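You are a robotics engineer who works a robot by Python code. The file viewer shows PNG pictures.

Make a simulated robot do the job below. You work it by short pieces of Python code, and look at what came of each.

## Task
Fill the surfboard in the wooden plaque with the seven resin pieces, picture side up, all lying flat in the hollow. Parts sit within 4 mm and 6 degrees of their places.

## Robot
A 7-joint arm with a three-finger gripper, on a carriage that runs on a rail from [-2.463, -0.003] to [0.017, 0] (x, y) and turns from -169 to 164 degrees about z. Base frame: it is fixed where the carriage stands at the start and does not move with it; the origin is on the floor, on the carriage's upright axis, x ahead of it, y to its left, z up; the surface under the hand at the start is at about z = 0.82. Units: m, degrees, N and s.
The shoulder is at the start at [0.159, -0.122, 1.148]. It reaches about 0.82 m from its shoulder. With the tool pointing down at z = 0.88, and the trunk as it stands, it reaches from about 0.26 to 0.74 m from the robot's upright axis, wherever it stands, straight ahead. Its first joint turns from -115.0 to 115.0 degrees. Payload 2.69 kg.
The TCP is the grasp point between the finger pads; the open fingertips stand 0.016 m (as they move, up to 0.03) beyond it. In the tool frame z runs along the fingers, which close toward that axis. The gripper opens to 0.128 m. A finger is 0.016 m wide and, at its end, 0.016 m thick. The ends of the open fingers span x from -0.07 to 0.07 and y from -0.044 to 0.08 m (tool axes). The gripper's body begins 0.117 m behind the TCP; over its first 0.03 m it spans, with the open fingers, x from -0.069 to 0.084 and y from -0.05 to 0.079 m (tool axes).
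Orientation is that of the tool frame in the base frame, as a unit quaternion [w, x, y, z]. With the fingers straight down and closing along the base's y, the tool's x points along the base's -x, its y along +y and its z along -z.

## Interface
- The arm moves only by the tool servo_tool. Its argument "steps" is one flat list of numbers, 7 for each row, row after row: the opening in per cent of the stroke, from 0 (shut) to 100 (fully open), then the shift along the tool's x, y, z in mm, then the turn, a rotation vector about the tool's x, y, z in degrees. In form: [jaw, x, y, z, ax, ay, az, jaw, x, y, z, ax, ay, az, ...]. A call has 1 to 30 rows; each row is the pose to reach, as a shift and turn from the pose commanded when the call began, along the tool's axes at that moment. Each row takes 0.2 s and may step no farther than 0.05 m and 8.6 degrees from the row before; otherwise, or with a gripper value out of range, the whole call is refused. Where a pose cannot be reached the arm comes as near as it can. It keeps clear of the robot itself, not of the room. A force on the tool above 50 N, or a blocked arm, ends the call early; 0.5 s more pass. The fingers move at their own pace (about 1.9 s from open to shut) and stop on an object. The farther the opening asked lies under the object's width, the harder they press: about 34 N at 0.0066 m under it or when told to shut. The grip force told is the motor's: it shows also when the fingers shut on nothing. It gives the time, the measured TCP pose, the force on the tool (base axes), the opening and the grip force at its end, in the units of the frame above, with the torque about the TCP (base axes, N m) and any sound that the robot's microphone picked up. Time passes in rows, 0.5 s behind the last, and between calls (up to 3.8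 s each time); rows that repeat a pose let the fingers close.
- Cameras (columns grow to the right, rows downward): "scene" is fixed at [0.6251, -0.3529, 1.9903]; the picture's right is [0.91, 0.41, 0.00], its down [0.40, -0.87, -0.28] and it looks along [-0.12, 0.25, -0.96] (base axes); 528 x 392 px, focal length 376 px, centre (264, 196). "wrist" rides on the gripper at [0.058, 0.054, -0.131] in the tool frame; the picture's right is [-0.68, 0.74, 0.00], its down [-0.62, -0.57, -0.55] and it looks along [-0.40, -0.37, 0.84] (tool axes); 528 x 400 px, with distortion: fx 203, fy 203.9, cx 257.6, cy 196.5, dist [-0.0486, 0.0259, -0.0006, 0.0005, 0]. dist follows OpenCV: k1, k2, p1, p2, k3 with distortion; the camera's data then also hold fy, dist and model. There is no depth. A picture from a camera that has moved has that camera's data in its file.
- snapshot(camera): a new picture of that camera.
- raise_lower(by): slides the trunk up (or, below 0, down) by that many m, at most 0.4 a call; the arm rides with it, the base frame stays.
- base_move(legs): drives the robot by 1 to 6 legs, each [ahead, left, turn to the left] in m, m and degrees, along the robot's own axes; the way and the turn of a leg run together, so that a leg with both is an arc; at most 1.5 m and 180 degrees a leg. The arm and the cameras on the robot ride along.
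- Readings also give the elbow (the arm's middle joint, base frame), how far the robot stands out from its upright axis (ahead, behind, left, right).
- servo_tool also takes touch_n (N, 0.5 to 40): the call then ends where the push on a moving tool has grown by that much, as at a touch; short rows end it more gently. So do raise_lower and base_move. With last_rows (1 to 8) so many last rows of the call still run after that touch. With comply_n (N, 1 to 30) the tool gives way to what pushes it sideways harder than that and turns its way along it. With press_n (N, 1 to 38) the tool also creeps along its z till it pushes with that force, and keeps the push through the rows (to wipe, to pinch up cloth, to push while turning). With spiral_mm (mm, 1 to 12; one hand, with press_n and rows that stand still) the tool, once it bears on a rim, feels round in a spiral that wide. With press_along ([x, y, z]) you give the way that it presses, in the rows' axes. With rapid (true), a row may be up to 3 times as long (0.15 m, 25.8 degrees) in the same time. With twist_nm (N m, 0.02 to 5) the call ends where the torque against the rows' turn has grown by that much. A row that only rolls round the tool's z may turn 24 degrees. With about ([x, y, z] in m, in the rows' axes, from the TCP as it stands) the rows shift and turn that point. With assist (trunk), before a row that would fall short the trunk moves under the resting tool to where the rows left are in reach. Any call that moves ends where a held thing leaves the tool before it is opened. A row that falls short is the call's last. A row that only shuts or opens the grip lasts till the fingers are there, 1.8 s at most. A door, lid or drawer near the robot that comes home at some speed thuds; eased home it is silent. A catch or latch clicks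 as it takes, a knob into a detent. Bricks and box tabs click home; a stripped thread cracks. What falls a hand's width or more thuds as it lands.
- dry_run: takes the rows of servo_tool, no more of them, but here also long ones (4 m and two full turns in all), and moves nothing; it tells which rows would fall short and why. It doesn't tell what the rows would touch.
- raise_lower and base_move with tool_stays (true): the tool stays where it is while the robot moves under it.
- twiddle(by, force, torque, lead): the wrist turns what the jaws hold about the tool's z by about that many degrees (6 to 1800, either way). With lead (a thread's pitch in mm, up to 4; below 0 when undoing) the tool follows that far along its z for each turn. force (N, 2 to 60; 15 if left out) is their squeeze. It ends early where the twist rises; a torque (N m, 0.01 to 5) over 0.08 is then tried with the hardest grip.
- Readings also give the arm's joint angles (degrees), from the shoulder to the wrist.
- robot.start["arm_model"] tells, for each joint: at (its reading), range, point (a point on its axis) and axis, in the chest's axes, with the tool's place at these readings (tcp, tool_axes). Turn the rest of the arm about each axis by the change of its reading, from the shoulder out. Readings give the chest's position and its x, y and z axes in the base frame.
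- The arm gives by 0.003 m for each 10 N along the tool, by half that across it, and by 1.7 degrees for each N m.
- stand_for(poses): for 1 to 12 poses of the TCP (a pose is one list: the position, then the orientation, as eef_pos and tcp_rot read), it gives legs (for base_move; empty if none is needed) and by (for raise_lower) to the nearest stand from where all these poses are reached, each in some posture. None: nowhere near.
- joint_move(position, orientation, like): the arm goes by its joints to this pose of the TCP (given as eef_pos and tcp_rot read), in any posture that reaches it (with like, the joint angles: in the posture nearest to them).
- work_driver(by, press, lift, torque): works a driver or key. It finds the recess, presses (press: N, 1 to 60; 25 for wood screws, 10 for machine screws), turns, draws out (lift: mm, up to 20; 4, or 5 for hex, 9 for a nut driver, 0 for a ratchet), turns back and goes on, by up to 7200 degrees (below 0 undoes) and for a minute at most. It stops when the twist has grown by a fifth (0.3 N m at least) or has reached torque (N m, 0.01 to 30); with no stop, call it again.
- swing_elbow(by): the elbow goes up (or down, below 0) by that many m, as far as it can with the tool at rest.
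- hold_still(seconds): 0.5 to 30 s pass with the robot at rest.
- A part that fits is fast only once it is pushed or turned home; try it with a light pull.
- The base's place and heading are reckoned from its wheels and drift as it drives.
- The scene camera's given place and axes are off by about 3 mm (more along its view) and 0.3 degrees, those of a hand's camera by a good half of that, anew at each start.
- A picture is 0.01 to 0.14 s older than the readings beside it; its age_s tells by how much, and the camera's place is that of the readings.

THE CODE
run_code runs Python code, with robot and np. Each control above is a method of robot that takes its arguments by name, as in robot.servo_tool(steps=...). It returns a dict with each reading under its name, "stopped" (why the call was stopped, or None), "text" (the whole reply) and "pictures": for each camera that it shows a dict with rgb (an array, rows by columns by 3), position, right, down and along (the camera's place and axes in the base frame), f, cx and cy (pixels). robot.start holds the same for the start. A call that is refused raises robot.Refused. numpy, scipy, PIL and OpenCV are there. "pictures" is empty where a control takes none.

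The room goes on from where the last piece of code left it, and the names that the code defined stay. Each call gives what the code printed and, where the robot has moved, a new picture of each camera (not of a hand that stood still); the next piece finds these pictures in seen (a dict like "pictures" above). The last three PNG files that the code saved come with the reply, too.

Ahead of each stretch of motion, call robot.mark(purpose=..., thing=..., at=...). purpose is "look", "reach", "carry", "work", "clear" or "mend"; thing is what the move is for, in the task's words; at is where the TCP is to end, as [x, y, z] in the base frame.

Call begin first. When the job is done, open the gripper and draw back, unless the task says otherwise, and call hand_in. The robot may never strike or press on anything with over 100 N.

Request:
begin()

```text
The code runs in /workdir/runs/start0.
time: 0.0
eef_pos: [0.4244, -0.2539, 1.2213]
tcp_rot: [0.001, 0.0, 1.0, 0.0]
force: [0.0, 1.0, 0.2]
wrist_torque: [0.03, -0.01, 0.0]
gripper_width: 0.128
grip_force: 0.1
joint angles: [50.9, -24.5, 6.4, 79.4, -38.4, 115.6, -64.8]
elbow: [0.2196, -0.1517, 1.4514]
trunk travel left (down, up): [-0.785, 0.205]
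robot x, y, heading: [0.003, -0.0012, -0.3]
stands out: [0.505, 2.673, 0.228, 0.309]
chest position: [-0.0004, -0.0008, 1.1676]
chest axes: [[1.0, 0.0, 0.0], [0.0, 1.0, 0.0], [0.0, 0.0, 1.0]]
at 0 s; pictures: scene, wrist
```

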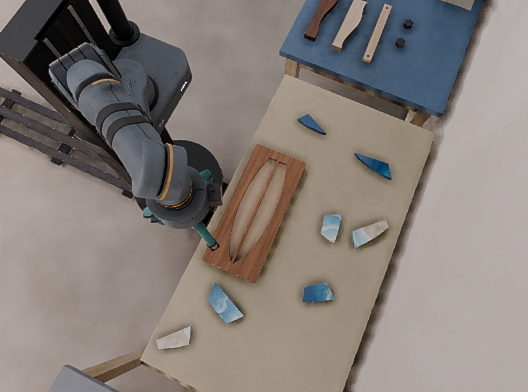

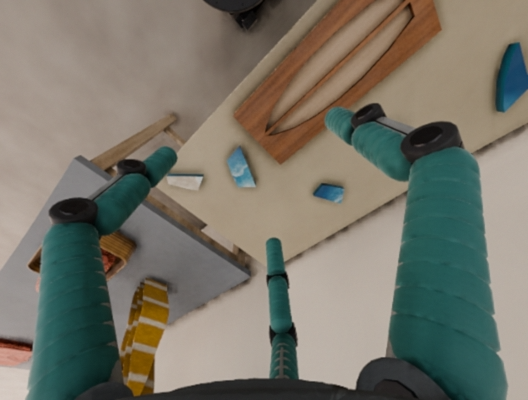

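```python
import cv2, json
from PIL import Image
s=robot.start
for k,v in s.items():
    if k!='pictures': print(k, v)
for c,p in s['pictures'].items():
    print(c,{k:(v if k!='rgb' else v.shape) for k,v in p.items()})
sc=s['pictures']['scene']
im=sc['rgb']
Image.fromarray(im[90:380,130:440]).resize((1240,1160),Image.LANCZOS).save('a.png')
Image.fromarray(s['pictures']['wrist']['rgb']).resize((1584,1200),Image.LANCZOS).save('b.png')
```

```text
stopped None
text time: 0.0
eef_pos: [0.4244, -0.2539, 1.2213]
tcp_rot: [0.001, 0.0, 1.0, 0.0]
force: [0.0, 1.0, 0.2]
wrist_torque: [0.03, -0.01, 0.0]
gripper_width: 0.128
grip_force: 0.1
joint angles: [50.9, -24.5, 6.4, 79.4, -38.4, 115.6, -64.8]
elbow: [0.2196, -0.1517, 1.4514]
trunk travel left (down, up): [-0.785, 0.205]
robot x, y, heading: [0.003, -0.0012, -0.3]
stands out: [0.505, 2.673, 0.228, 0.309]
chest position: [-0.0004, -0.0008, 1.1676]
chest axes: [[1.0, 0.0, 0.0], [0.0, 1.0, 0.0], [0.0, 0.0, 1.0]]
time 0.0
eef_pos [0.4244, -0.2539, 1.2213]
tcp_rot [0.001, 0.0, 1.0, 0.0]
force [0.0, 1.0, 0.2]
wrist_torque [0.03, -0.01, 0.0]
gripper_width 0.128
grip_force 0.1
joint angles [50.9, -24.5, 6.4, 79.4, -38.4, 115.6, -64.8]
elbow [0.2196, -0.1517, 1.4514]
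trunk travel left (down, up) [-0.785, 0.205]
robot x, y, heading [0.003, -0.0012, -0.3]
stands out [0.505, 2.673, 0.228, 0.309]
chest position [-0.0004, -0.0008, 1.1676]
chest axes [[1.0, 0.0, 0.0], [0.0, 1.0, 0.0], [0.0, 0.0, 1.0]]
arm_model {'at': [50.91, -24.49, 6.35, 79.37, -38.42, 115.61, -64.83], 'range': [[-112.0, 112.0], [-135.0, 135.0], [-18.0, 155.0], [2.0, 147.0], [-164.0, 164.0], [-164.0, 164.0], [-172.0, 172.0]], 'point': [[0.06, 0.0, -0.1], [0.159, -0.1219, -0.02], [0.159, -0.1219, 0.0], [0.2187, -0.1515, 0.2816], [0.283, -0.1835, 0.3221], [0.4245, -0.2538, 0.3339], [0.4246, -0.2537, 0.2639]], 'axis': [[0.0, 0.0, -1.0], [0.0, 0.0, -1.0], [0.4449, 0.8956, 0.0], [0.4449, 0.8956, 0.0], [0.8931, -0.4437, 0.0745], [0.7844, 0.3679, -0.4993], [0.0009, 0.0005, -1.0]], 'slides': [False, False, False, False, False, False, False], 'tcp': [0.4248, -0.2536, 0.0539], 'tool_axes': [[-1.0, 0.0008, -0.0009], [0.0008, 1.0, 0.0005], [0.0009, 0.0005, -1.0]]}
scene {'position': array([ 0.6251, -0.3529,  1.9903]), 'right': array([0.9108, 0.4129, 0.    ]), 'down': array([ 0.3964, -0.8746, -0.2793]), 'along': array([-0.1153,  0.2544, -0.9602]), 'f': 375.5, 'cx': 264.0, 'cy': 196.0, 'age_s': 0.026, 'rgb': (392, 528, 3)}
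wrist {'position': array([ 0.3656, -0.1981,  1.3519]), 'right': array([0.6769, 0.7361, 0.    ]), 'down': array([ 0.6155, -0.5662,  0.5482]), 'along': array([ 0.4036, -0.371 , -0.8363]), 'f': 203.0, 'cx': 257.6, 'cy': 196.5, 'fy': 203.9, 'dist': array([-0.0486,  0.0259, -0.0006,  0.0005,  0.    ]), 'model': 'radial', 'age_s': 0.041, 'rgb': (400, 528, 3)}
at 0 s; pictures: a.png, b.png
```

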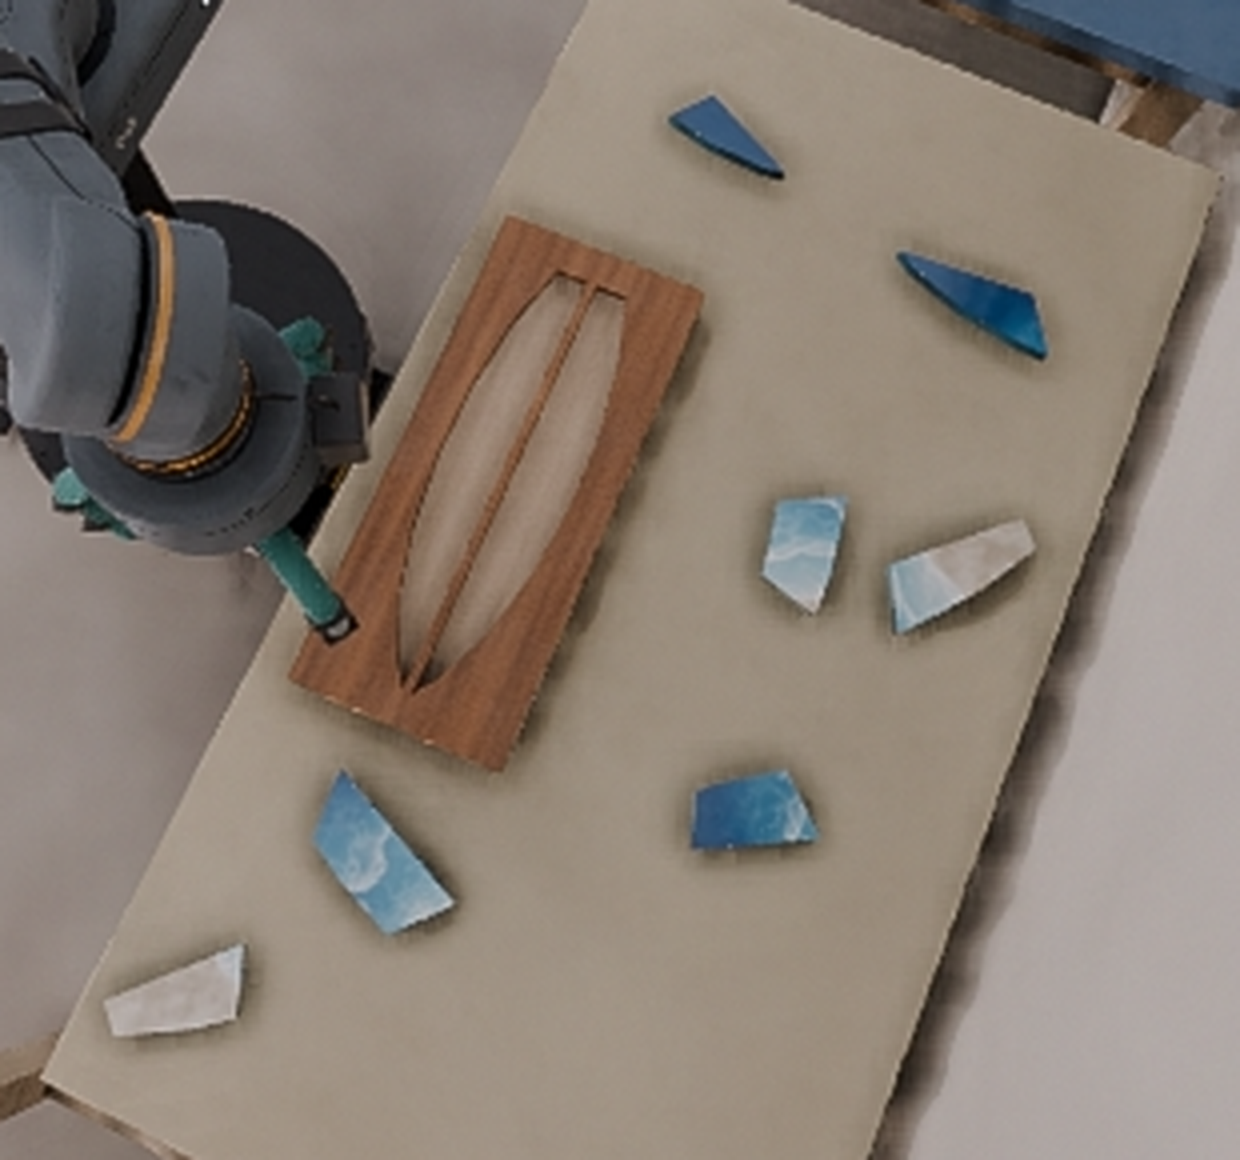

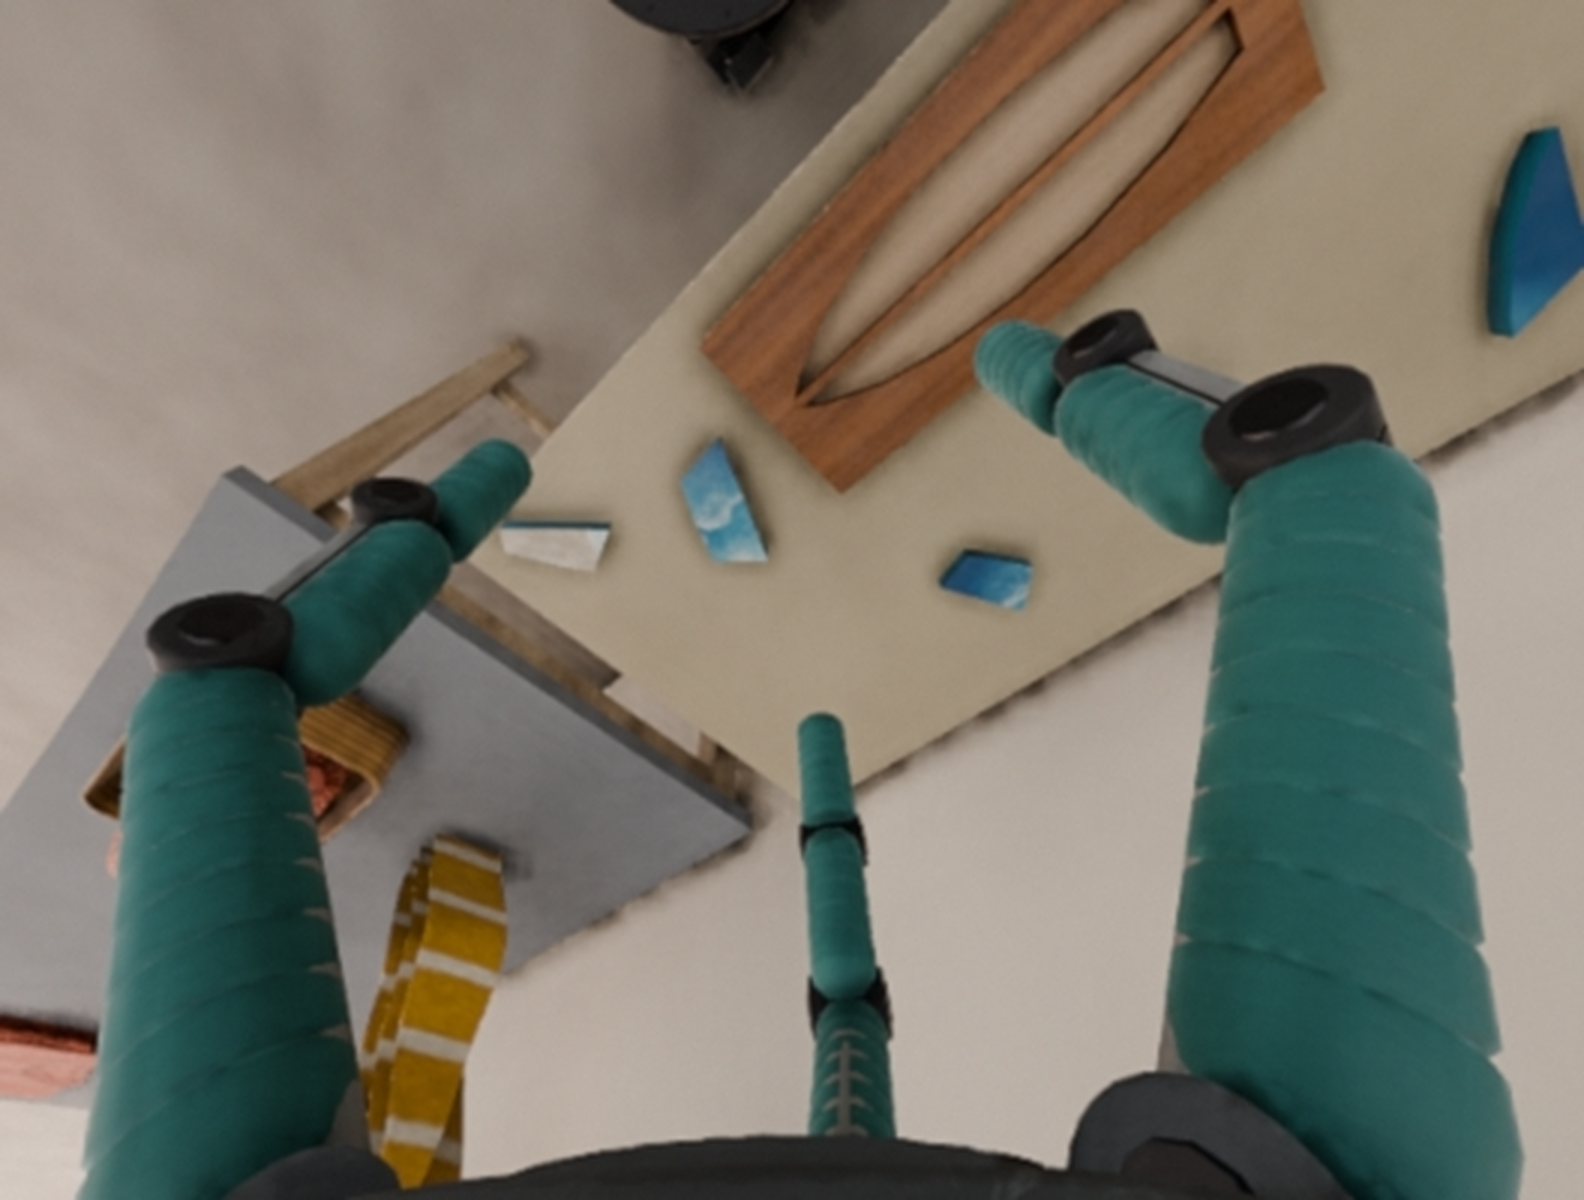

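```python
def snap(cam,n=1):
    ims=[]
    for i in range(n):
        r=robot.snapshot(camera=cam)
        p=r['pictures'][cam]; ims.append(p['rgb'].astype(np.float32))
    p=dict(p); p['rgb']=np.mean(ims,0); p['sd']=np.std(ims,0).mean()
    return p
def proj(p,P):
    P=np.asarray(P,float); d=P-p['position']
    x=d@p['right']; y=d@p['down']; z=d@p['along']
    x=x/z; y=y/z
    if 'dist' in p:
        k1,k2,p1,p2,k3=p['dist']; r2=x*x+y*y
        ra=1+k1*r2+k2*r2*r2+k3*r2**3
        x,y=x*ra+2*p1*x*y+p2*(r2+2*x*x), y*ra+p1*(r2+2*y*y)+2*p2*x*y
    u=p['f']*x+p['cx']; v=p.get('fy',p['f'])*y+p['cy']
    return np.stack([np.where(z>0,u,-1e4),v],-1)
def ray(p,uv):
    uv=np.asarray(uv,float).reshape(-1,2)
    K=np.array([[p['f'],0,p['cx']],[0,p.get('fy',p['f']),p['cy']],[0,0,1]])
    n=cv2.undistortPointsIter(uv.reshape(-1,1,2),K,np.array(p.get('dist',np.zeros(5))),None,None,(cv2.TERM_CRITERIA_COUNT|cv2.TERM_CRITERIA_EPS,100,1e-9)).reshape(-1,2)
    return n[:,:1]*p['right']+n[:,1:]*p['down']+p['along']
def back(p,uv,z):
    d=ray(p,uv); t=(z-p['position'][2])/d[:,2]
    return p['position']+d*t[:,None]
def rect(p,x0,x1,y0,y1,z,res=0.0005):
    # image right = +x, up = +y
    xs=np.arange(x0,x1,res); ys=np.arange(y1,y0,-res)
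    X,Y=np.meshgrid(xs,ys); uv=proj(p,np.stack([X,Y,np.full_like(X,z)],-1)).astype(np.float32)
    return np.clip(cv2.remap(p['rgb'].astype(np.float32),uv[...,0],uv[...,1],cv2.INTER_CUBIC),0,255).astype(np.uint8)
def grid(im,x0,x1,y0,y1,res,step=0.05):
    im=im.copy()
    for x in np.arange(np.ceil(x0/step)*step,x1,step):
        u=int(round((x-x0)/res)); cv2.line(im,(u,0),(u,10),(255,255,0),1); cv2.putText(im,'%.2f'%x,(u-15,22),0,0.4,(255,255,0),1)
        for y in np.arange(np.ceil(y0/step)*step,y1,step):
            v=int(round((y1-y)/res)); cv2.drawMarker(im,(u,v),(255,255,0),cv2.MARKER_CROSS,5,1)
    for y in np.arange(np.ceil(y0/step)*step,y1,step):
        v=int(round((y1-y)/res)); cv2.putText(im,'%.2f'%y,(0,v+4),0,0.4,(255,255,0),1)
    return im
S0=snap('scene',8); W0=snap('wrist',6)
print(S0['sd'],W0['sd'],S0['position'],W0['position'])
r=robot.snapshot(camera='scene'); print(r['text'])
b=(0.3,1.0,-0.62,0.4)
Image.fromarray(grid(rect(S0,*b,0.83,0.0007),*b,0.0007)).save('a.png')
Image.fromarray(grid(rect(W0,*b,0.83,0.0007),*b,0.0007)).save('b.png')
```

```text
0.690863 5.7931185 [ 0.6251 -0.3529  1.9903] [ 0.3656 -0.1981  1.3519]
taken
at 0 s; pictures: a.png, b.png
```

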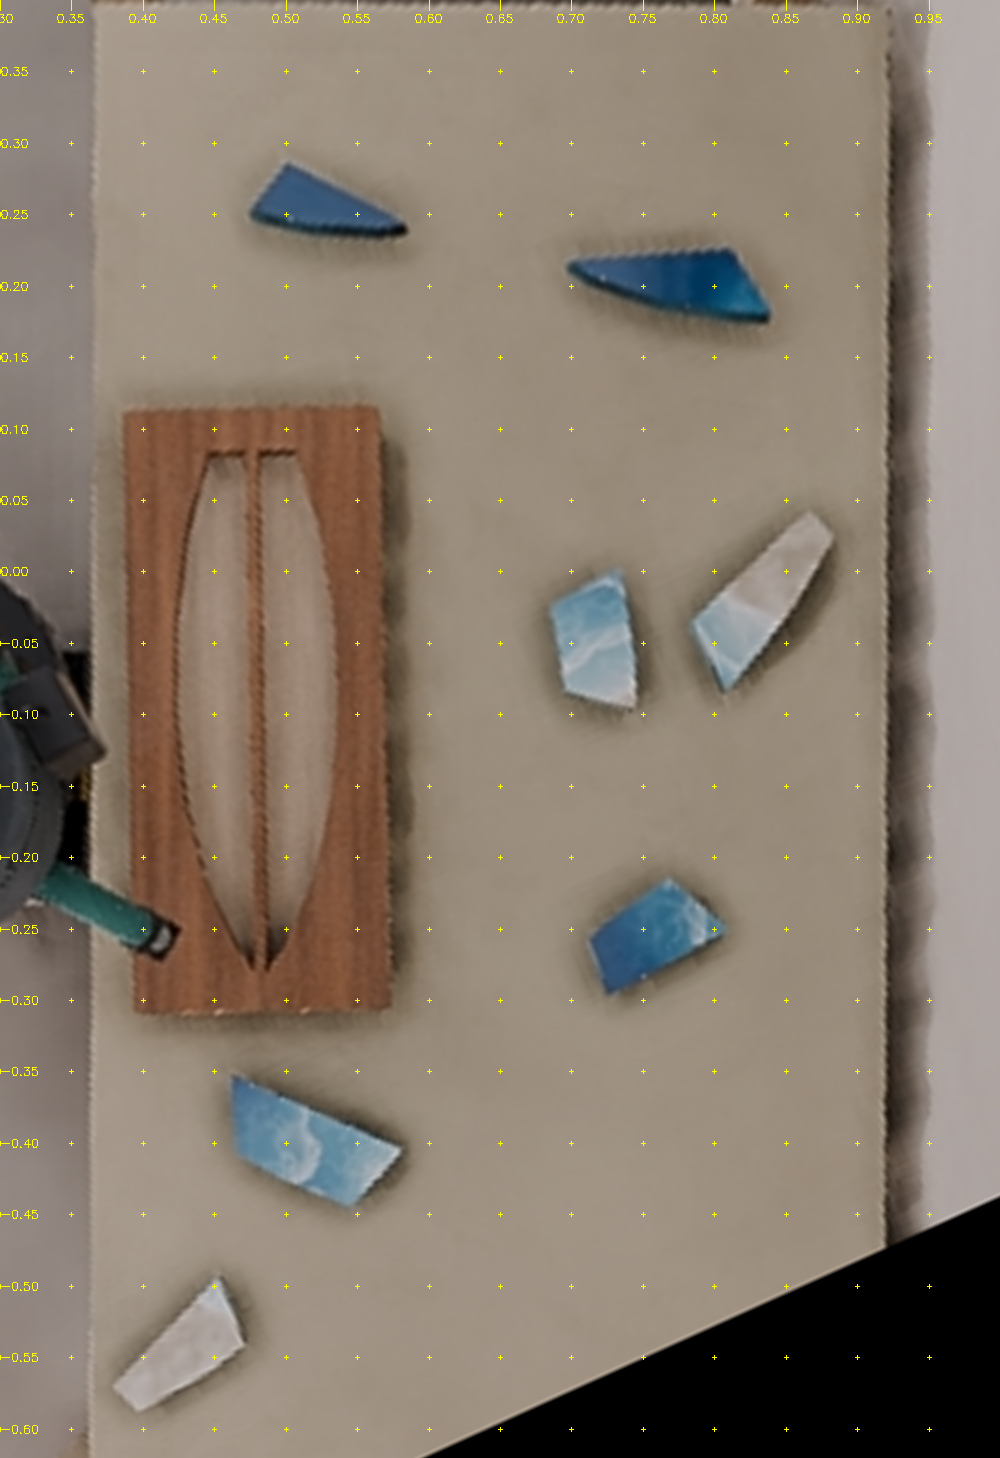

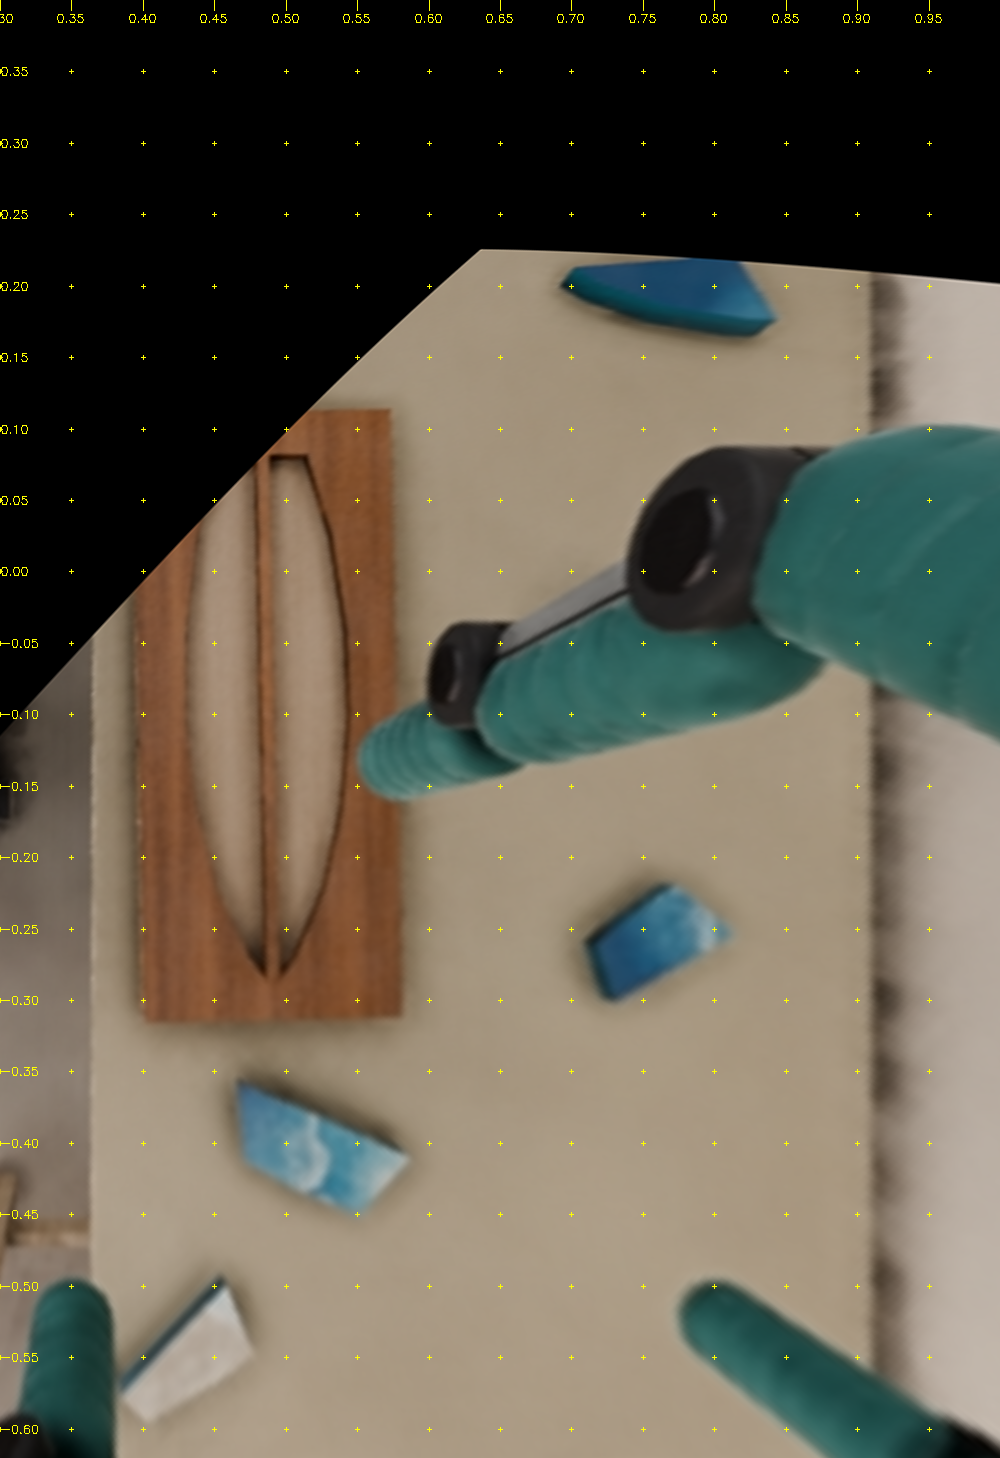

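```python
S0=snap('scene',24)
cen={'A':(0.525,0.258),'B':(0.77,0.203),'C':(0.717,-0.05),'D':(0.835,-0.02),'E':(0.758,-0.255),'F':(0.52,-0.40),'G':(0.425,-0.54)}
tiles=[]
for k,(x,y) in cen.items():
    b=(x-0.08,x+0.08-1e-6,y-0.08+1e-6,y+0.08)
    t=grid(rect(S0,*b,0.827,0.0004),*b,0.0004,0.02); cv2.putText(t,k,(370,390),0,1,(255,0,0),2); tiles.append(t)
tiles.append(np.zeros_like(tiles[0]))
Image.fromarray(np.vstack([np.hstack(tiles[:4]),np.hstack(tiles[4:])])).save('a.png')
for k,(x,y) in cen.items():
    try:
        r=robot.stand_for(poses=[[x,y,0.845,0,0,1,0]]); print(k,r['text'] if r else r)
    except Exception as e: print(k,e)
print([m for m in dir(robot) if not m.startswith('_')])
```

```text
A legs: [[0.0, 0.0, 30.0]]
by: 0.0
B legs: None
by: None
C legs: None
by: None
D legs: None
by: None
E legs: None
by: None
F legs: []
by: 0.0
G legs: []
by: 0.0
['Refused', 'start']
at 0 s; pictures: scene, wrist, a.png
```

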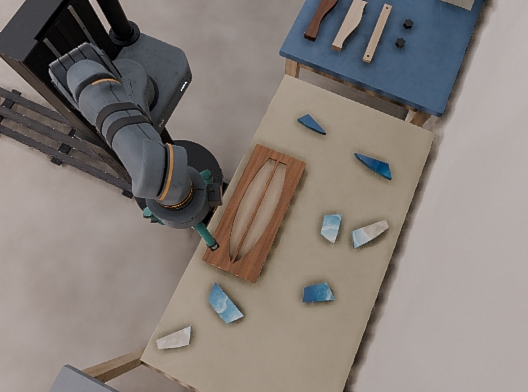

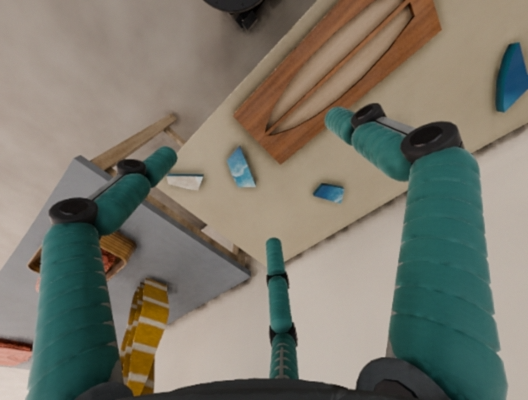

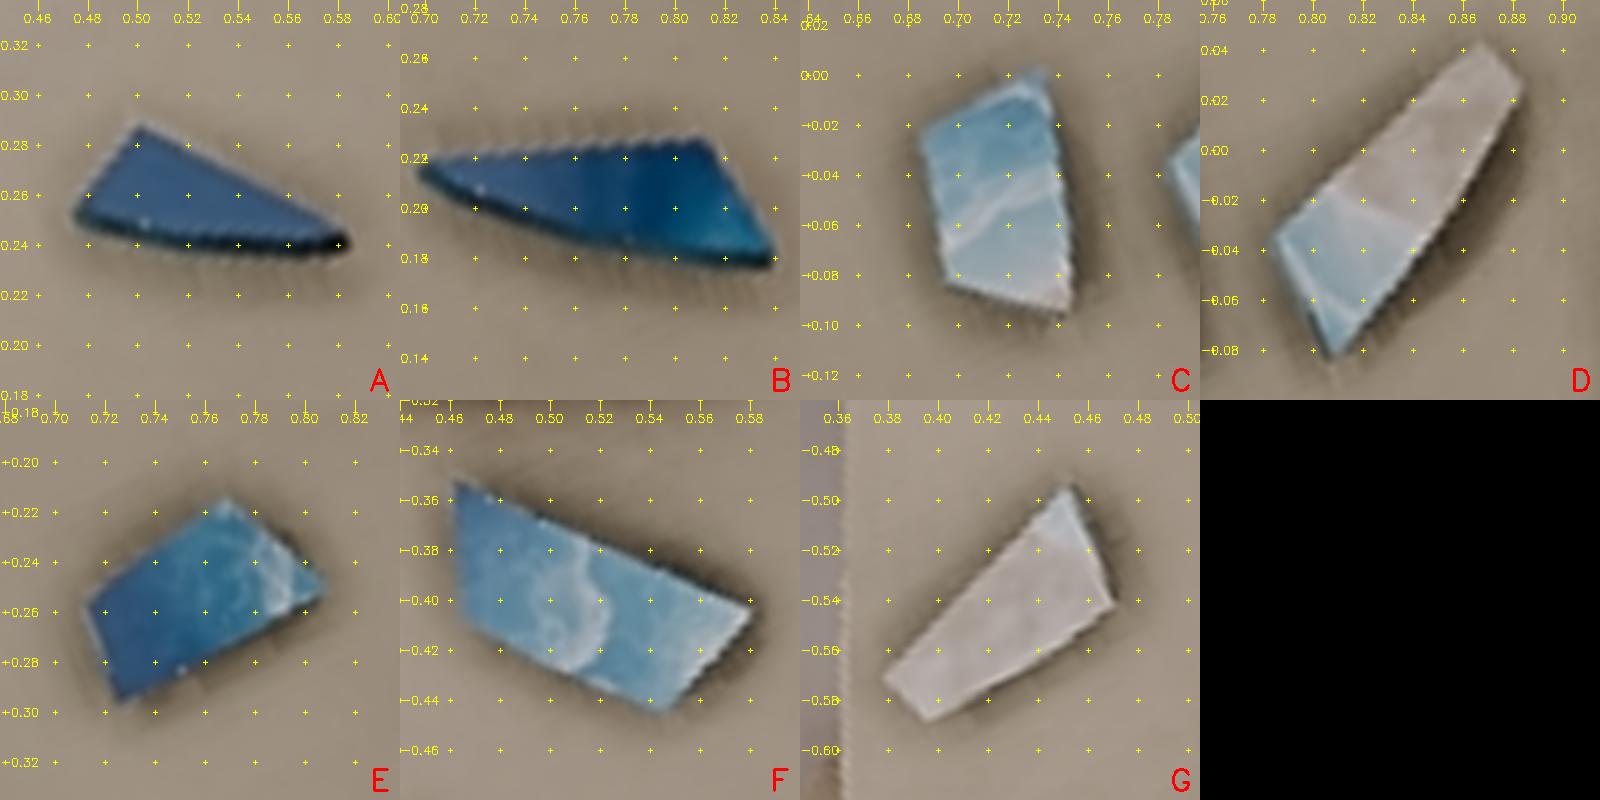

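```python
from scipy.spatial.transform import Rotation as Rot, Slerp
from scipy.optimize import least_squares
def Rq(q): return Rot.from_quat([q[1],q[2],q[3],q[0]]).as_matrix()
def qR(R):
    q=Rot.from_matrix(R).as_quat(); return [q[3],q[0],q[1],q[2]]
W0['tp']=np.array(s['eef_pos']); W0['tR']=Rq(s['tcp_rot'])
print('cam in tool',W0['tR'].T@(W0['position']-W0['tp']),[W0['tR'].T@W0[k] for k in('right','down','along')])
def fingerview(p,ang,res=0.0002,r0=-0.01,r1=0.11,z0=-0.08,z1=0.045):
    e=np.array([np.cos(np.radians(ang)),np.sin(np.radians(ang)),0])
    rs=np.arange(r0,r1,res); zs=np.arange(z0,z1,res)
    Rr,Z=np.meshgrid(rs,zs); P=Rr[...,None]*e+Z[...,None]*np.array([0,0,1.])
    uv=proj(p,P@p['tR'].T+p['tp']).astype(np.float32)
    im=np.clip(cv2.remap(p['rgb'].astype(np.float32),uv[...,0],uv[...,1],cv2.INTER_CUBIC),0,255).astype(np.uint8)
    for r_ in np.arange(0,r1,0.01):
        for z_ in np.arange(z0,z1,0.01):
            cv2.drawMarker(im,(int(round((r_-r0)/res)),int(round((z_-z0)/res))),(255,255,0),cv2.MARKER_CROSS,5,1)
        cv2.putText(im,'%d'%round(r_*1000),(int((r_-r0)/res)-8,12),0,0.4,(255,255,0),1)
    for z_ in np.arange(z0,z1,0.01): cv2.putText(im,'%d'%round(z_*1000),(0,int((z_-z0)/res)+4),0,0.4,(255,255,0),1)
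    return im
Image.fromarray(np.hstack([fingerview(W0,90),fingerview(W0,-30)])).save('a.png')
b=(0.37,0.6,-0.33,0.13)
Image.fromarray(np.hstack([grid(rect(p,*b,0.835,0.0004),*b,0.0004,0.02) for p in (S0,W0)])).save('b.png')
def Rdown(yaw,tilt=0,az=0):
    R=Rot.from_euler('z',yaw,degrees=True).as_matrix()@np.diag([-1.,1,-1])
    ax=np.array([np.sin(np.radians(az)),-np.cos(np.radians(az)),0])
    return Rot.from_rotvec(ax*np.radians(tilt)).as_matrix()@R
def row(p0,R0,p,R,jaw):
    return [float(jaw)]+list(R0.T@(np.array(p)-p0)*1000)+list(np.degrees(Rot.from_matrix(R0.T@R).as_rotvec()))
p0=W0['tp'];R0=W0['tR']
print(Rdown(0,30,0)[:,2])
for k,p,R in [('C',(0.718,-0.048,0.845),Rdown(0)),('A',(0.52,0.258,0.845),Rdown(0)),('G',(0.43,-0.545,0.845),Rdown(0)),('E',(0.755,-0.255,0.845),Rdown(0)),('D',(0.865,-0.03,0.84),Rdown(0,31,0)),('B',(0.83,0.21,0.84),Rdown(0,30,15))]:
    print(k,robot.dry_run(steps=row(p0,R0,p,R,60))['text'])
```

```text
cam in tool [ 0.05853868  0.0558     -0.13071734] [array([-0.67689865,  0.7361    ,  0.0013538 ]), array([-0.61659517, -0.5662    , -0.5469679 ]), array([-0.40192659, -0.371     ,  0.83710553])]
[ 0.5        0.        -0.8660254]
C every row is in reach
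A every row is in reach
G every row is in reach
E would fall short: row 1 (row 1: the arm is stretched; short by 0.096 m and 0.0 degrees; no clear posture reaches the last pose from here; it does with the tool turned by [0.0, -30.0, 0.0] degrees about the base axes; with assist the robot looks for a place from which the rows are in reach)
D every row is in reach
B every row is in reach
at 0 s; pictures: scene, wrist, a.png, b.png
```

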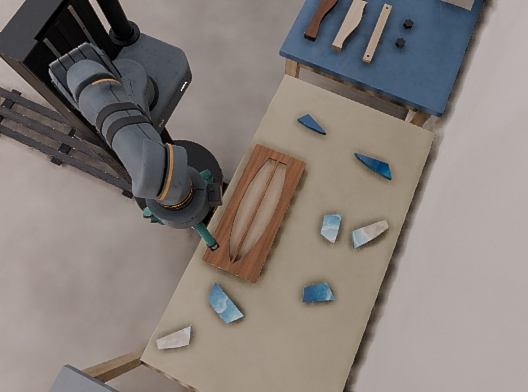

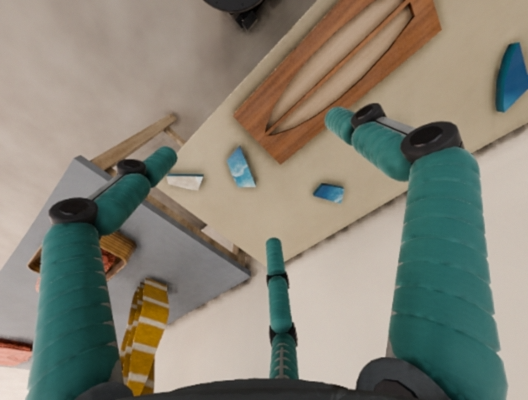

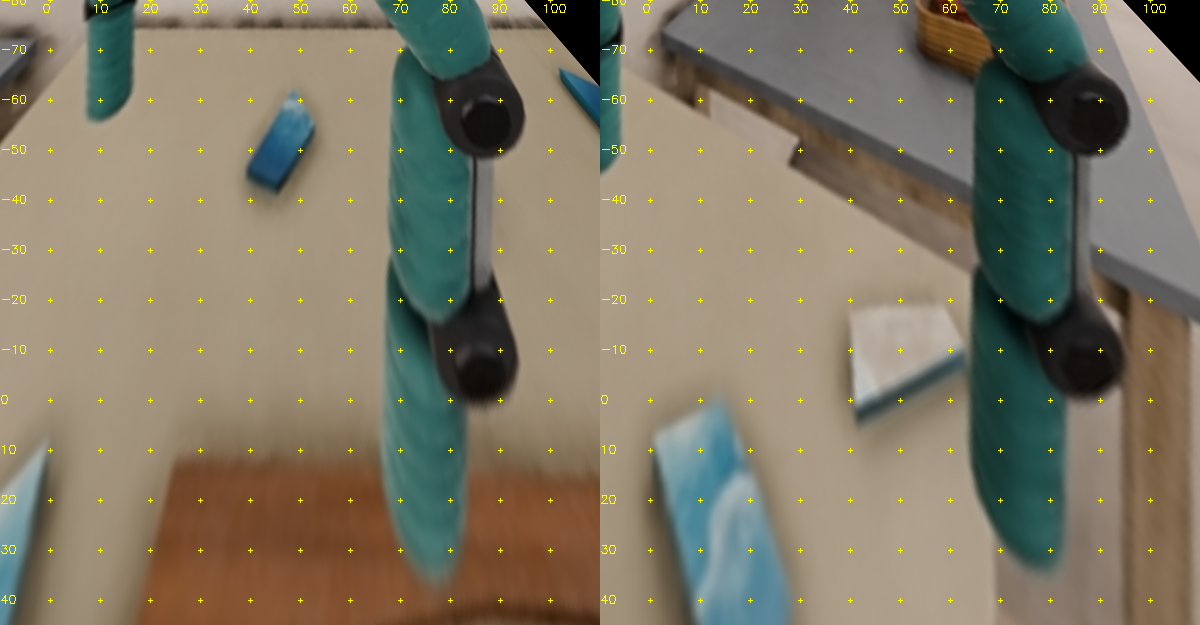

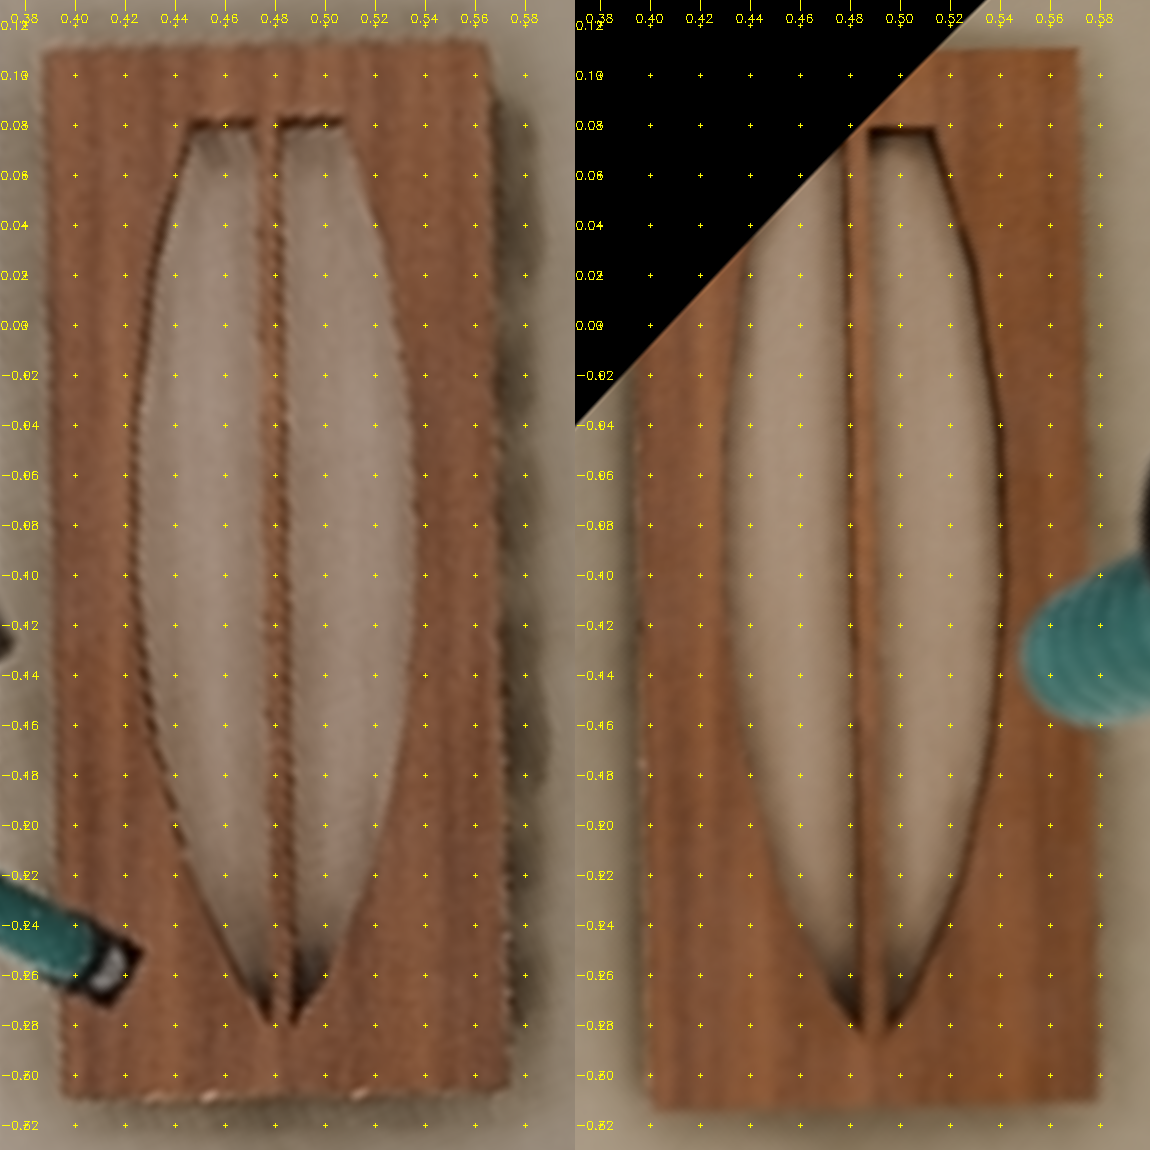

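```python
import matplotlib
```

```text
Traceback (most recent call last):
  File "code5", line 2, in <module>
    import matplotlib
ModuleNotFoundError: No module named 'matplotlib'
at 0 s; pictures: none, as the robot has not moved
```

```python
AM=s['arm_model']; CH=np.array(s['chest position'])
def FK(q):
    T=np.eye(4)
    for i in range(7):
        R=Rot.from_rotvec(np.array(AM['axis'][i])*np.radians(q[i]-AM['at'][i])).as_matrix(); p=np.array(AM['point'][i])
        M=np.eye(4); M[:3,:3]=R; M[:3,3]=p-R@p; T=T@M
    return T[:3,:3]@np.array(AM['tcp'])+T[:3,3]+CH, T[:3,:3]@np.array(AM['tool_axes']).T
def IK(p,R,q0):
    q0=np.array(q0,float)
    def f(q):
        a,b=FK(q); return np.r_[(a-p)*1000,np.degrees(Rot.from_matrix(b@R.T).as_rotvec())*5,(q-q0)*0.03]
    r=least_squares(f,q0); return r.x,np.linalg.norm(r.fun[:6])
def R2(a):
    a=np.radians(a); return np.array([[np.cos(a),-np.sin(a)],[np.sin(a),np.cos(a)]])
# outlines CCW in mm: corners and bulge of the edge that starts at each corner
PC={'A':([(501,288),(475,254),(584,242),(585,245)],[0,5,0,0]),
'B':([(697,219),(698,216),(840,181),(811,229)],[0,9,0,0]),
'C':([(686,-24),(696,-83),(746,-95),(735,2)],[0,0,3,0]),
'D':([(785,-34),(808,-82),(884,26),(867,44)],[0,5,0,0]),
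'E':([(712,-257),(725,-296),(809,-252),(768,-214)],[0,0,0,2]),
'F':([(461,-351),(465,-407),(545,-445),(581,-405)],[0,2,0,0]),
'G':([(378,-571),(396,-588),(471,-542),(453,-493)],[0,2,0,0])}
def outline(c,bul,step=1.0):
    c=np.array(c,float); P=[];N=[];E=[];M=[]
    for i in range(len(c)):
        a,b=c[i],c[(i+1)%len(c)]; L=np.linalg.norm(b-a); d=(b-a)/L; n=np.array([d[1],-d[0]])
        t=np.linspace(0,1,max(2,int(L/step)),endpoint=False)
        bb=np.atleast_1d(bul[i]); b1=bb[0]; b2=bb[1] if len(bb)>1 else 0
        h=4*t*(1-t)*(b1+b2*(2*t-1)); dh=(4*(1-2*t)*(b1+b2*(2*t-1))+8*t*(1-t)*b2)/L
        P.append(a+np.outer(t,b-a)+np.outer(h,n)); nn=n[None]-np.outer(dh,d); N.append(nn/np.linalg.norm(nn,axis=1)[:,None])
        E.append(np.full(len(t),i)); M.append(np.minimum(t,1-t)*L)
    return np.vstack(P),np.vstack(N),np.concatenate(E),np.concatenate(M)
def centroid(P):
    x,y=P.T; x1,y1=np.roll(P,-1,0).T; cr=x*y1-x1*y; return np.array([((x+x1)*cr).sum(),((y+y1)*cr).sum()])/(3*cr.sum())
from scipy.spatial import cKDTree
from scipy.optimize import linprog
def mu_need(P,N):
    lo,hi=0,1.5; P=P-P.mean(0)
    for _ in range(8):
        mu=(lo+hi)/2; W=[]
        for p,n in zip(P,N):
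            t=np.array([-n[1],n[0]])
            for sg in(1,-1):
                f=-n+sg*mu*t; W.append([f[0],f[1],p[0]*f[1]-p[1]*f[0],1])
        A=-np.kron(np.eye(3),np.ones(2))
        r=linprog(np.zeros(6),A_ub=A,b_ub=[-0.17]*3,A_eq=np.array(W).T,b_eq=[0,0,0,1])
        if r.status==0: hi=mu
        else: lo=mu
    return hi
def grasps(c,bul,rf=7.7,marg=7):
    P,N,E,M=outline(c,bul,0.5); g=centroid(P); ok=M>marg; P,N,E,M=P[ok],N[ok],E[ok],M[ok]
    Q=P+rf*N; tr=cKDTree(Q); out=[]
    for i in range(0,len(Q),6):
        T=Q[i]+(Q-Q[i])@R2(60).T; d,k=tr.query(T)
        for j in np.where((d<0.4)&(d<=np.roll(d,1))&(d<=np.roll(d,-1))&(np.linalg.norm(Q-Q[i],axis=1)>25))[0]:
            ii=[i,j,k[j]]
            if i!=min(ii): continue
            cc=Q[ii].mean(0); rad=Q[ii]-cc; Rr=np.linalg.norm(rad,axis=1).mean()
            dev=np.degrees(np.arccos(np.clip((rad*N[ii]).sum(1)/Rr,-1,1))).max()
            out.append(dict(c=cc,R=Rr,a=np.degrees(np.arctan2(rad[0,1],rad[0,0])),e=tuple(int(x) for x in E[ii]),m=M[ii].min(),dev=dev,off=np.linalg.norm(cc-g),mu=mu_need(P[ii],N[ii]),Q=Q[ii]))
    return out
def gs(g): return 'e%s c=%s R=%.1f a=%.1f m=%.0f dev=%.0f off=%.0f mu=%.2f'%(g['e'],g['c'].round(1),g['R'],g['a'],g['m'],g['dev'],g['off'],g['mu'])
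def score(g): return g['mu']+g['off']*0.008+max(0,14-g['m'])*0.03
GR={}
for k in PC:
    G=grasps(*PC[k]); GR[k]=G; print(k,centroid(outline(*PC[k])[0]).round(1))
    for e in sorted(set(g['e'] for g in G)):
        g=min([g for g in G if g['e']==e],key=score); print('   ',gs(g))
```

```text
A [523.5 258.9]
    e(0, 1, 3) c=[507.4 265. ] R=27.7 a=158.8 m=21 dev=24 off=17 mu=0.07
    e(1, 1, 3) c=[516.8 254.3] R=32.0 a=-159.0 m=14 dev=55 off=8 mu=0.15
    e(1, 3, 3) c=[533.7 263.1] R=29.9 a=-116.8 m=15 dev=60 off=11 mu=0.18
B [777.6 206.2]
    e(1, 1, 3) c=[778.4 199.3] R=36.0 a=-162.0 m=25 dev=54 off=7 mu=0.14
    e(1, 2, 3) c=[792.8 210.7] R=33.5 a=-101.5 m=14 dev=43 off=16 mu=0.30
    e(1, 3, 3) c=[767.9 215.5] R=34.8 a=-84.9 m=14 dev=60 off=13 mu=0.16
C [718.8 -49.1]
    e(0, 1, 2) c=[717.5 -57.4] R=39.9 a=156.0 m=16 dev=34 off=8 mu=0.22
    e(0, 2, 2) c=[727.2 -48. ] R=44.5 a=-173.5 m=11 dev=55 off=9 mu=0.03
    e(0, 2, 3) c=[714.3 -43.5] R=39.3 a=-135.8 m=14 dev=35 off=7 mu=0.15
D [833.3 -17.9]
    e(0, 1, 3) c=[814.7 -36.3] R=34.9 a=-137.5 m=25 dev=31 off=26 mu=0.11
    e(1, 1, 3) c=[839.8 -23.3] R=38.5 a=-95.1 m=33 dev=56 off=8 mu=0.09
    e(1, 2, 3) c=[862.6  16.5] R=29.9 a=-72.1 m=10 dev=41 off=45 mu=0.33
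    e(1, 3, 3) c=[828.1  -9.2] R=39.0 a=-46.4 m=15 dev=60 off=10 mu=0.10
E [ 755.5 -254.1]
    e(0, 1, 3) c=[ 743.8 -257.3] R=38.2 a=-153.0 m=16 dev=38 off=12 mu=0.26
    e(1, 1, 3) c=[ 760.2 -261.7] R=43.4 a=-122.4 m=10 dev=60 off=9 mu=0.08
    e(1, 2, 3) c=[ 761.6 -246.7] R=36.6 a=-82.5 m=24 dev=29 off=10 mu=0.10
F [ 513.7 -401.1]
    e(0, 1, 3) c=[ 493.6 -397.1] R=39.5 a=163.0 m=22 dev=38 off=21 mu=0.18
    e(1, 2, 3) c=[ 531.2 -413.9] R=39.4 a=-151.6 m=21 dev=36 off=22 mu=0.18
    e(1, 3, 3) c=[ 520.6 -394.1] R=45.1 a=-114.3 m=21 dev=60 off=10 mu=0.01
G [ 428.6 -545.3]
    e(0, 1, 3) c=[ 405.1 -566.4] R=29.8 a=-140.0 m=12 dev=39 off=32 mu=0.35
    e(1, 1, 3) c=[ 429.4 -556.7] R=36.0 a=-118.5 m=13 dev=56 off=11 mu=0.12
    e(1, 2, 3) c=[ 443.6 -535.9] R=32.5 a=-84.7 m=24 dev=27 off=18 mu=0.08
    e(1, 3, 3) c=[ 424.5 -538.8] R=37.8 a=-43.7 m=20 dev=60 off=8 mu=0.12
at 0 s; pictures: none, as the robot has not moved
```

```python
q0=np.array(AM['at'])
def chain(poses,q):
    p,R=FK(q); yaw=np.degrees(np.arctan2(-R[0,1],R[1,1]))
    for (p1,y1) in poses:
        for t in np.linspace(0,1,8)[1:]:
            q,e=IK(p+(np.array(p1)-p)*t,Rdown(yaw+(y1-yaw)*t),q)
        print(np.round(p1,3),y1,q.round(0),round(e,2)); p=np.array(p1);yaw=y1
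    return q
for y in (65.3,-54.7):
    chain([((0.4436,-0.536,0.85),y),((0.45,0.003,0.86),y-135)],q0)
    st=row(p0,R0,(0.4436,-0.536,0.85),Rdown(y),60)+row(p0,R0,(0.45,-0.25,0.93),Rdown(y-67),60)+row(p0,R0,(0.45,0.003,0.86),Rdown(y-135),60)
    r=robot.dry_run(steps=st); print(r)
```

```text
[ 0.444 -0.536  0.85 ] 65.3 [  64.  -12.   73.   47.  -19.   70. -136.] 0.04
[0.45  0.003 0.86 ] -69.7 [ 23. -38.  38. 138.  -1.   4.  83.] 0.1
{'stopped': None, 'text': 'every row is in reach', 'every row is in reach': '', 'pictures': {}}
[ 0.444 -0.536  0.85 ] -54.7 [ 57.  -4.  72.  49. -19.  69. -18.] 0.03
[0.45  0.003 0.86 ] -189.7 [-12.  19.  38. 142.  29.  -0. 154.] 0.07
{'stopped': None, 'text': 'every row is in reach', 'every row is in reach': '', 'pictures': {}}
at 0 s; pictures: scene, wrist
```

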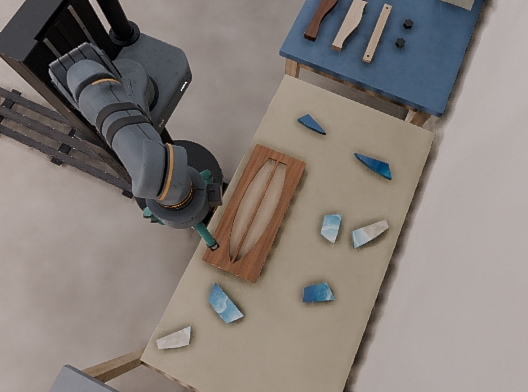

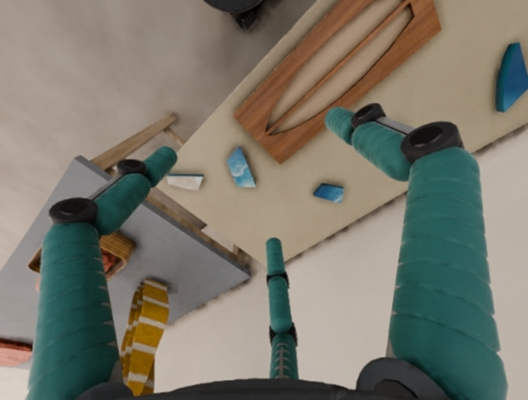

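```python
ST={'p':p0.copy(),'R':R0.copy(),'jaw':100.,'o':np.array([0.,0.,0.])}
LOG=[]
def upd(r,show=True):
    ST['p']=np.array(r['eef_pos']); ST['R']=Rq(r['tcp_rot']); ST['r']=r; LOG.append({k:v for k,v in r.items() if k!='pictures'})
    R=ST['R']
    if show:
        print('t',r['time'],'p',r['eef_pos'],'yaw %.2f'%np.degrees(np.arctan2(-R[0,1],R[1,1])),'zax',R[:,2].round(4),'F',r['force'],'T',r['wrist_torque'],'w',r['gripper_width'],'gf',r['grip_force'],'q',r['joint angles'],'stop',r['stopped'])
        known=('stopped','text','time','eef_pos','tcp_rot','force','wrist_torque','gripper_width','grip_force','joint angles','elbow','trunk travel left (down, up)','robot x, y, heading','stands out','chest position','chest axes','pictures')
        ex={k:v for k,v in r.items() if k not in known}
        if ex: print('   ',ex)
    return r
def Ro(o):
    # o = yaw, lean toward +x, lean toward +y (deg)
    return Rot.from_rotvec(np.radians([o[2],-o[1],0])).as_matrix()@Rdown(o[0])
def rounded(pts,rad):
    pts=[np.array(p,float) for p in pts]; out=[pts[0]]
    for i in range(1,len(pts)-1):
        a,b,c=pts[i-1:i+2]; la=np.linalg.norm(a-b); lc=np.linalg.norm(c-b)
        ra=min(rad,la*(0.6 if i==1 else 0.5)); rc=min(rad,lc*(0.6 if i==len(pts)-2 else 0.5))
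        A=b+(a-b)/la*ra; C=b+(c-b)/lc*rc
        for t in np.linspace(0,1,15): out.append((1-t)**2*A+2*t*(1-t)*b+t*t*C)
    out.append(pts[-1]); out=np.array(out)
    d=np.r_[0,np.cumsum(np.linalg.norm(np.diff(out,axis=0),axis=1))+1e-9*np.arange(1,len(out))]
    u=np.linspace(0,d[-1],400); return np.stack([np.interp(u,d,out[:,k]) for k in range(3)],1),u
def ramp(u,a,b,e=0.25):
    t=np.clip((u-a)/max(b-a,1e-9),0,1); v=1/(1-e)
    return np.where(t<e,v*t*t/(2*e),np.where(t>1-e,1-v*(1-t)**2/(2*e),v*(t-e/2)))
def plan(pts,o=None,jaw=None,v=0.045,w=8.0,rad=0.05,o_in=(0,0),j_in=(0,0),hold=0,nmin=2):
    o0=ST['o']; o1=o0 if o is None else np.array(o if np.ndim(o) else (o,0,0),float); j1=ST['jaw'] if jaw is None else jaw
    P,u=rounded([ST['p']]+list(pts),rad); L=u[-1]
    fo=ramp(u,o_in[0],L-o_in[1],0.12); fj=np.clip((u-j_in[0])/max(L-j_in[0]-j_in[1],1e-9),0,1)
    O=o0+np.outer(fo,o1-o0)
    c=np.r_[0,np.cumsum(np.maximum(np.diff(u)/v,np.linalg.norm(np.diff(O,axis=0),axis=1)/w))]
    n=max(nmin,int(np.ceil(c[-1]+2))); e=min(0.5,2/n)
    tt=ramp(np.arange(1,n+1)/n,0,1,e)*c[-1]; rows=[]
    err=Rot.from_matrix(ST['R']@Ro(o0).T).as_rotvec()
    for t in tt:
        p=[np.interp(t,c,P[:,k]) for k in range(3)]; oo=[np.interp(t,c,O[:,k]) for k in range(3)]
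        R=Rot.from_rotvec(err*(1-t/c[-1])).as_matrix()@Ro(oo)
        rows.append(row(ST['p'],ST['R'],p,R,ST['jaw']+(j1-ST['jaw'])*np.interp(t,c,fj)))
    rows+= [rows[-1]]*hold
    return rows,o1,j1
def go(pts,o=None,jaw=None,dry=False,kw={},**k):
    rows,o1,j1=plan(pts,o,jaw,**k); flat=[float(x) for r in rows for x in r]
    assert len(rows)<=30,len(rows)
    d=robot.dry_run(steps=flat)['text']
    if dry or 'every row' not in d:
        print(len(rows),d)
        if dry: return
        raise RuntimeError('short')
    r=robot.servo_tool(steps=flat,**kw); ST['o']=o1; ST['jaw']=j1
    return upd(r)
def J(w_mm): return float(np.clip(w_mm/128*100,0,100))
VW={'W0':W0}
def look(name,n=6):
    p=snap('wrist',n); p['tp']=ST['p'].copy(); p['tR']=ST['R'].copy(); p['w']=ST['r']['gripper_width']; VW[name]=p
    print(name,'cam in tool',(p['tR'].T@(p['position']-p['tp'])*1000).round(1),(p['tR'].T@p['along']).round(4),(p['tR'].T@p['right']).round(4))
    return p
robot.mark(purpose='reach',thing='sand-coloured tail resin piece (G)',at=[0.444,-0.536,0.85])
upd(robot.raise_lower(by=-0.1)); print(ST['r']['text'])
look('W1')
go([(0.44,-0.50,0.97)],o=55,jaw=J(80))
look('W2')
```

```text
t 1.8 p [0.4254, -0.2538, 1.1226] yaw -0.00 zax [ 0.002  0.    -1.   ] F [-0.2, -0.2, 0.1] T [0.02, -0.01, -0.02] w 0.128 gf 0.1 q [50.9, -24.5, 6.4, 79.2, -38.5, 115.7, -64.9] stop None
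time: 1.8
eef_pos: [0.4254, -0.2538, 1.1226]
tcp_rot: [0.001, 0.0, 1.0, 0.0]
force: [-0.2, -0.2, 0.1]
wrist_torque: [0.02, -0.01, -0.02]
gripper_width: 0.128
grip_force: 0.1
joint angles: [50.9, -24.5, 6.4, 79.2, -38.5, 115.7, -64.9]
elbow: [0.2151, -0.1504, 1.3485]
trunk travel left (down, up): [-0.685, 0.305]
robot x, y, heading: [0.003, -0.0012, -0.3]
stands out: [0.505, 2.673, 0.228, 0.309]
chest position: [-0.0003, -0.0007, 1.0686]
chest axes: [[1.0, 0.0, 0.0001], [0.0, 1.0, 0.0], [-0.0001, 0.0, 1.0]]
W1 cam in tool [  58.2   54.2 -129.1] [-0.4023 -0.3723  0.8364] [-0.678   0.7351  0.0011]
t 4.3 p [0.4394, -0.4991, 0.9661] yaw 55.18 zax [-0.0019  0.0035 -1.    ] F [-0.9, 0.2, 1.0] T [-0.01, 0.03, -0.02] w 0.0797 gf 0.0 q [61.8, -12.0, 48.7, 45.9, -32.5, 103.5, -137.3] stop None
    {"joints allow a turn about the tool's z of": [340.0, -30.0]}
W2 cam in tool [  58.6   53.7 -132.9] [-0.4022 -0.3695  0.8376] [-6.77e-01  7.36e-01 -5.00e-04]
at 4 s; pictures: scene, wrist
```

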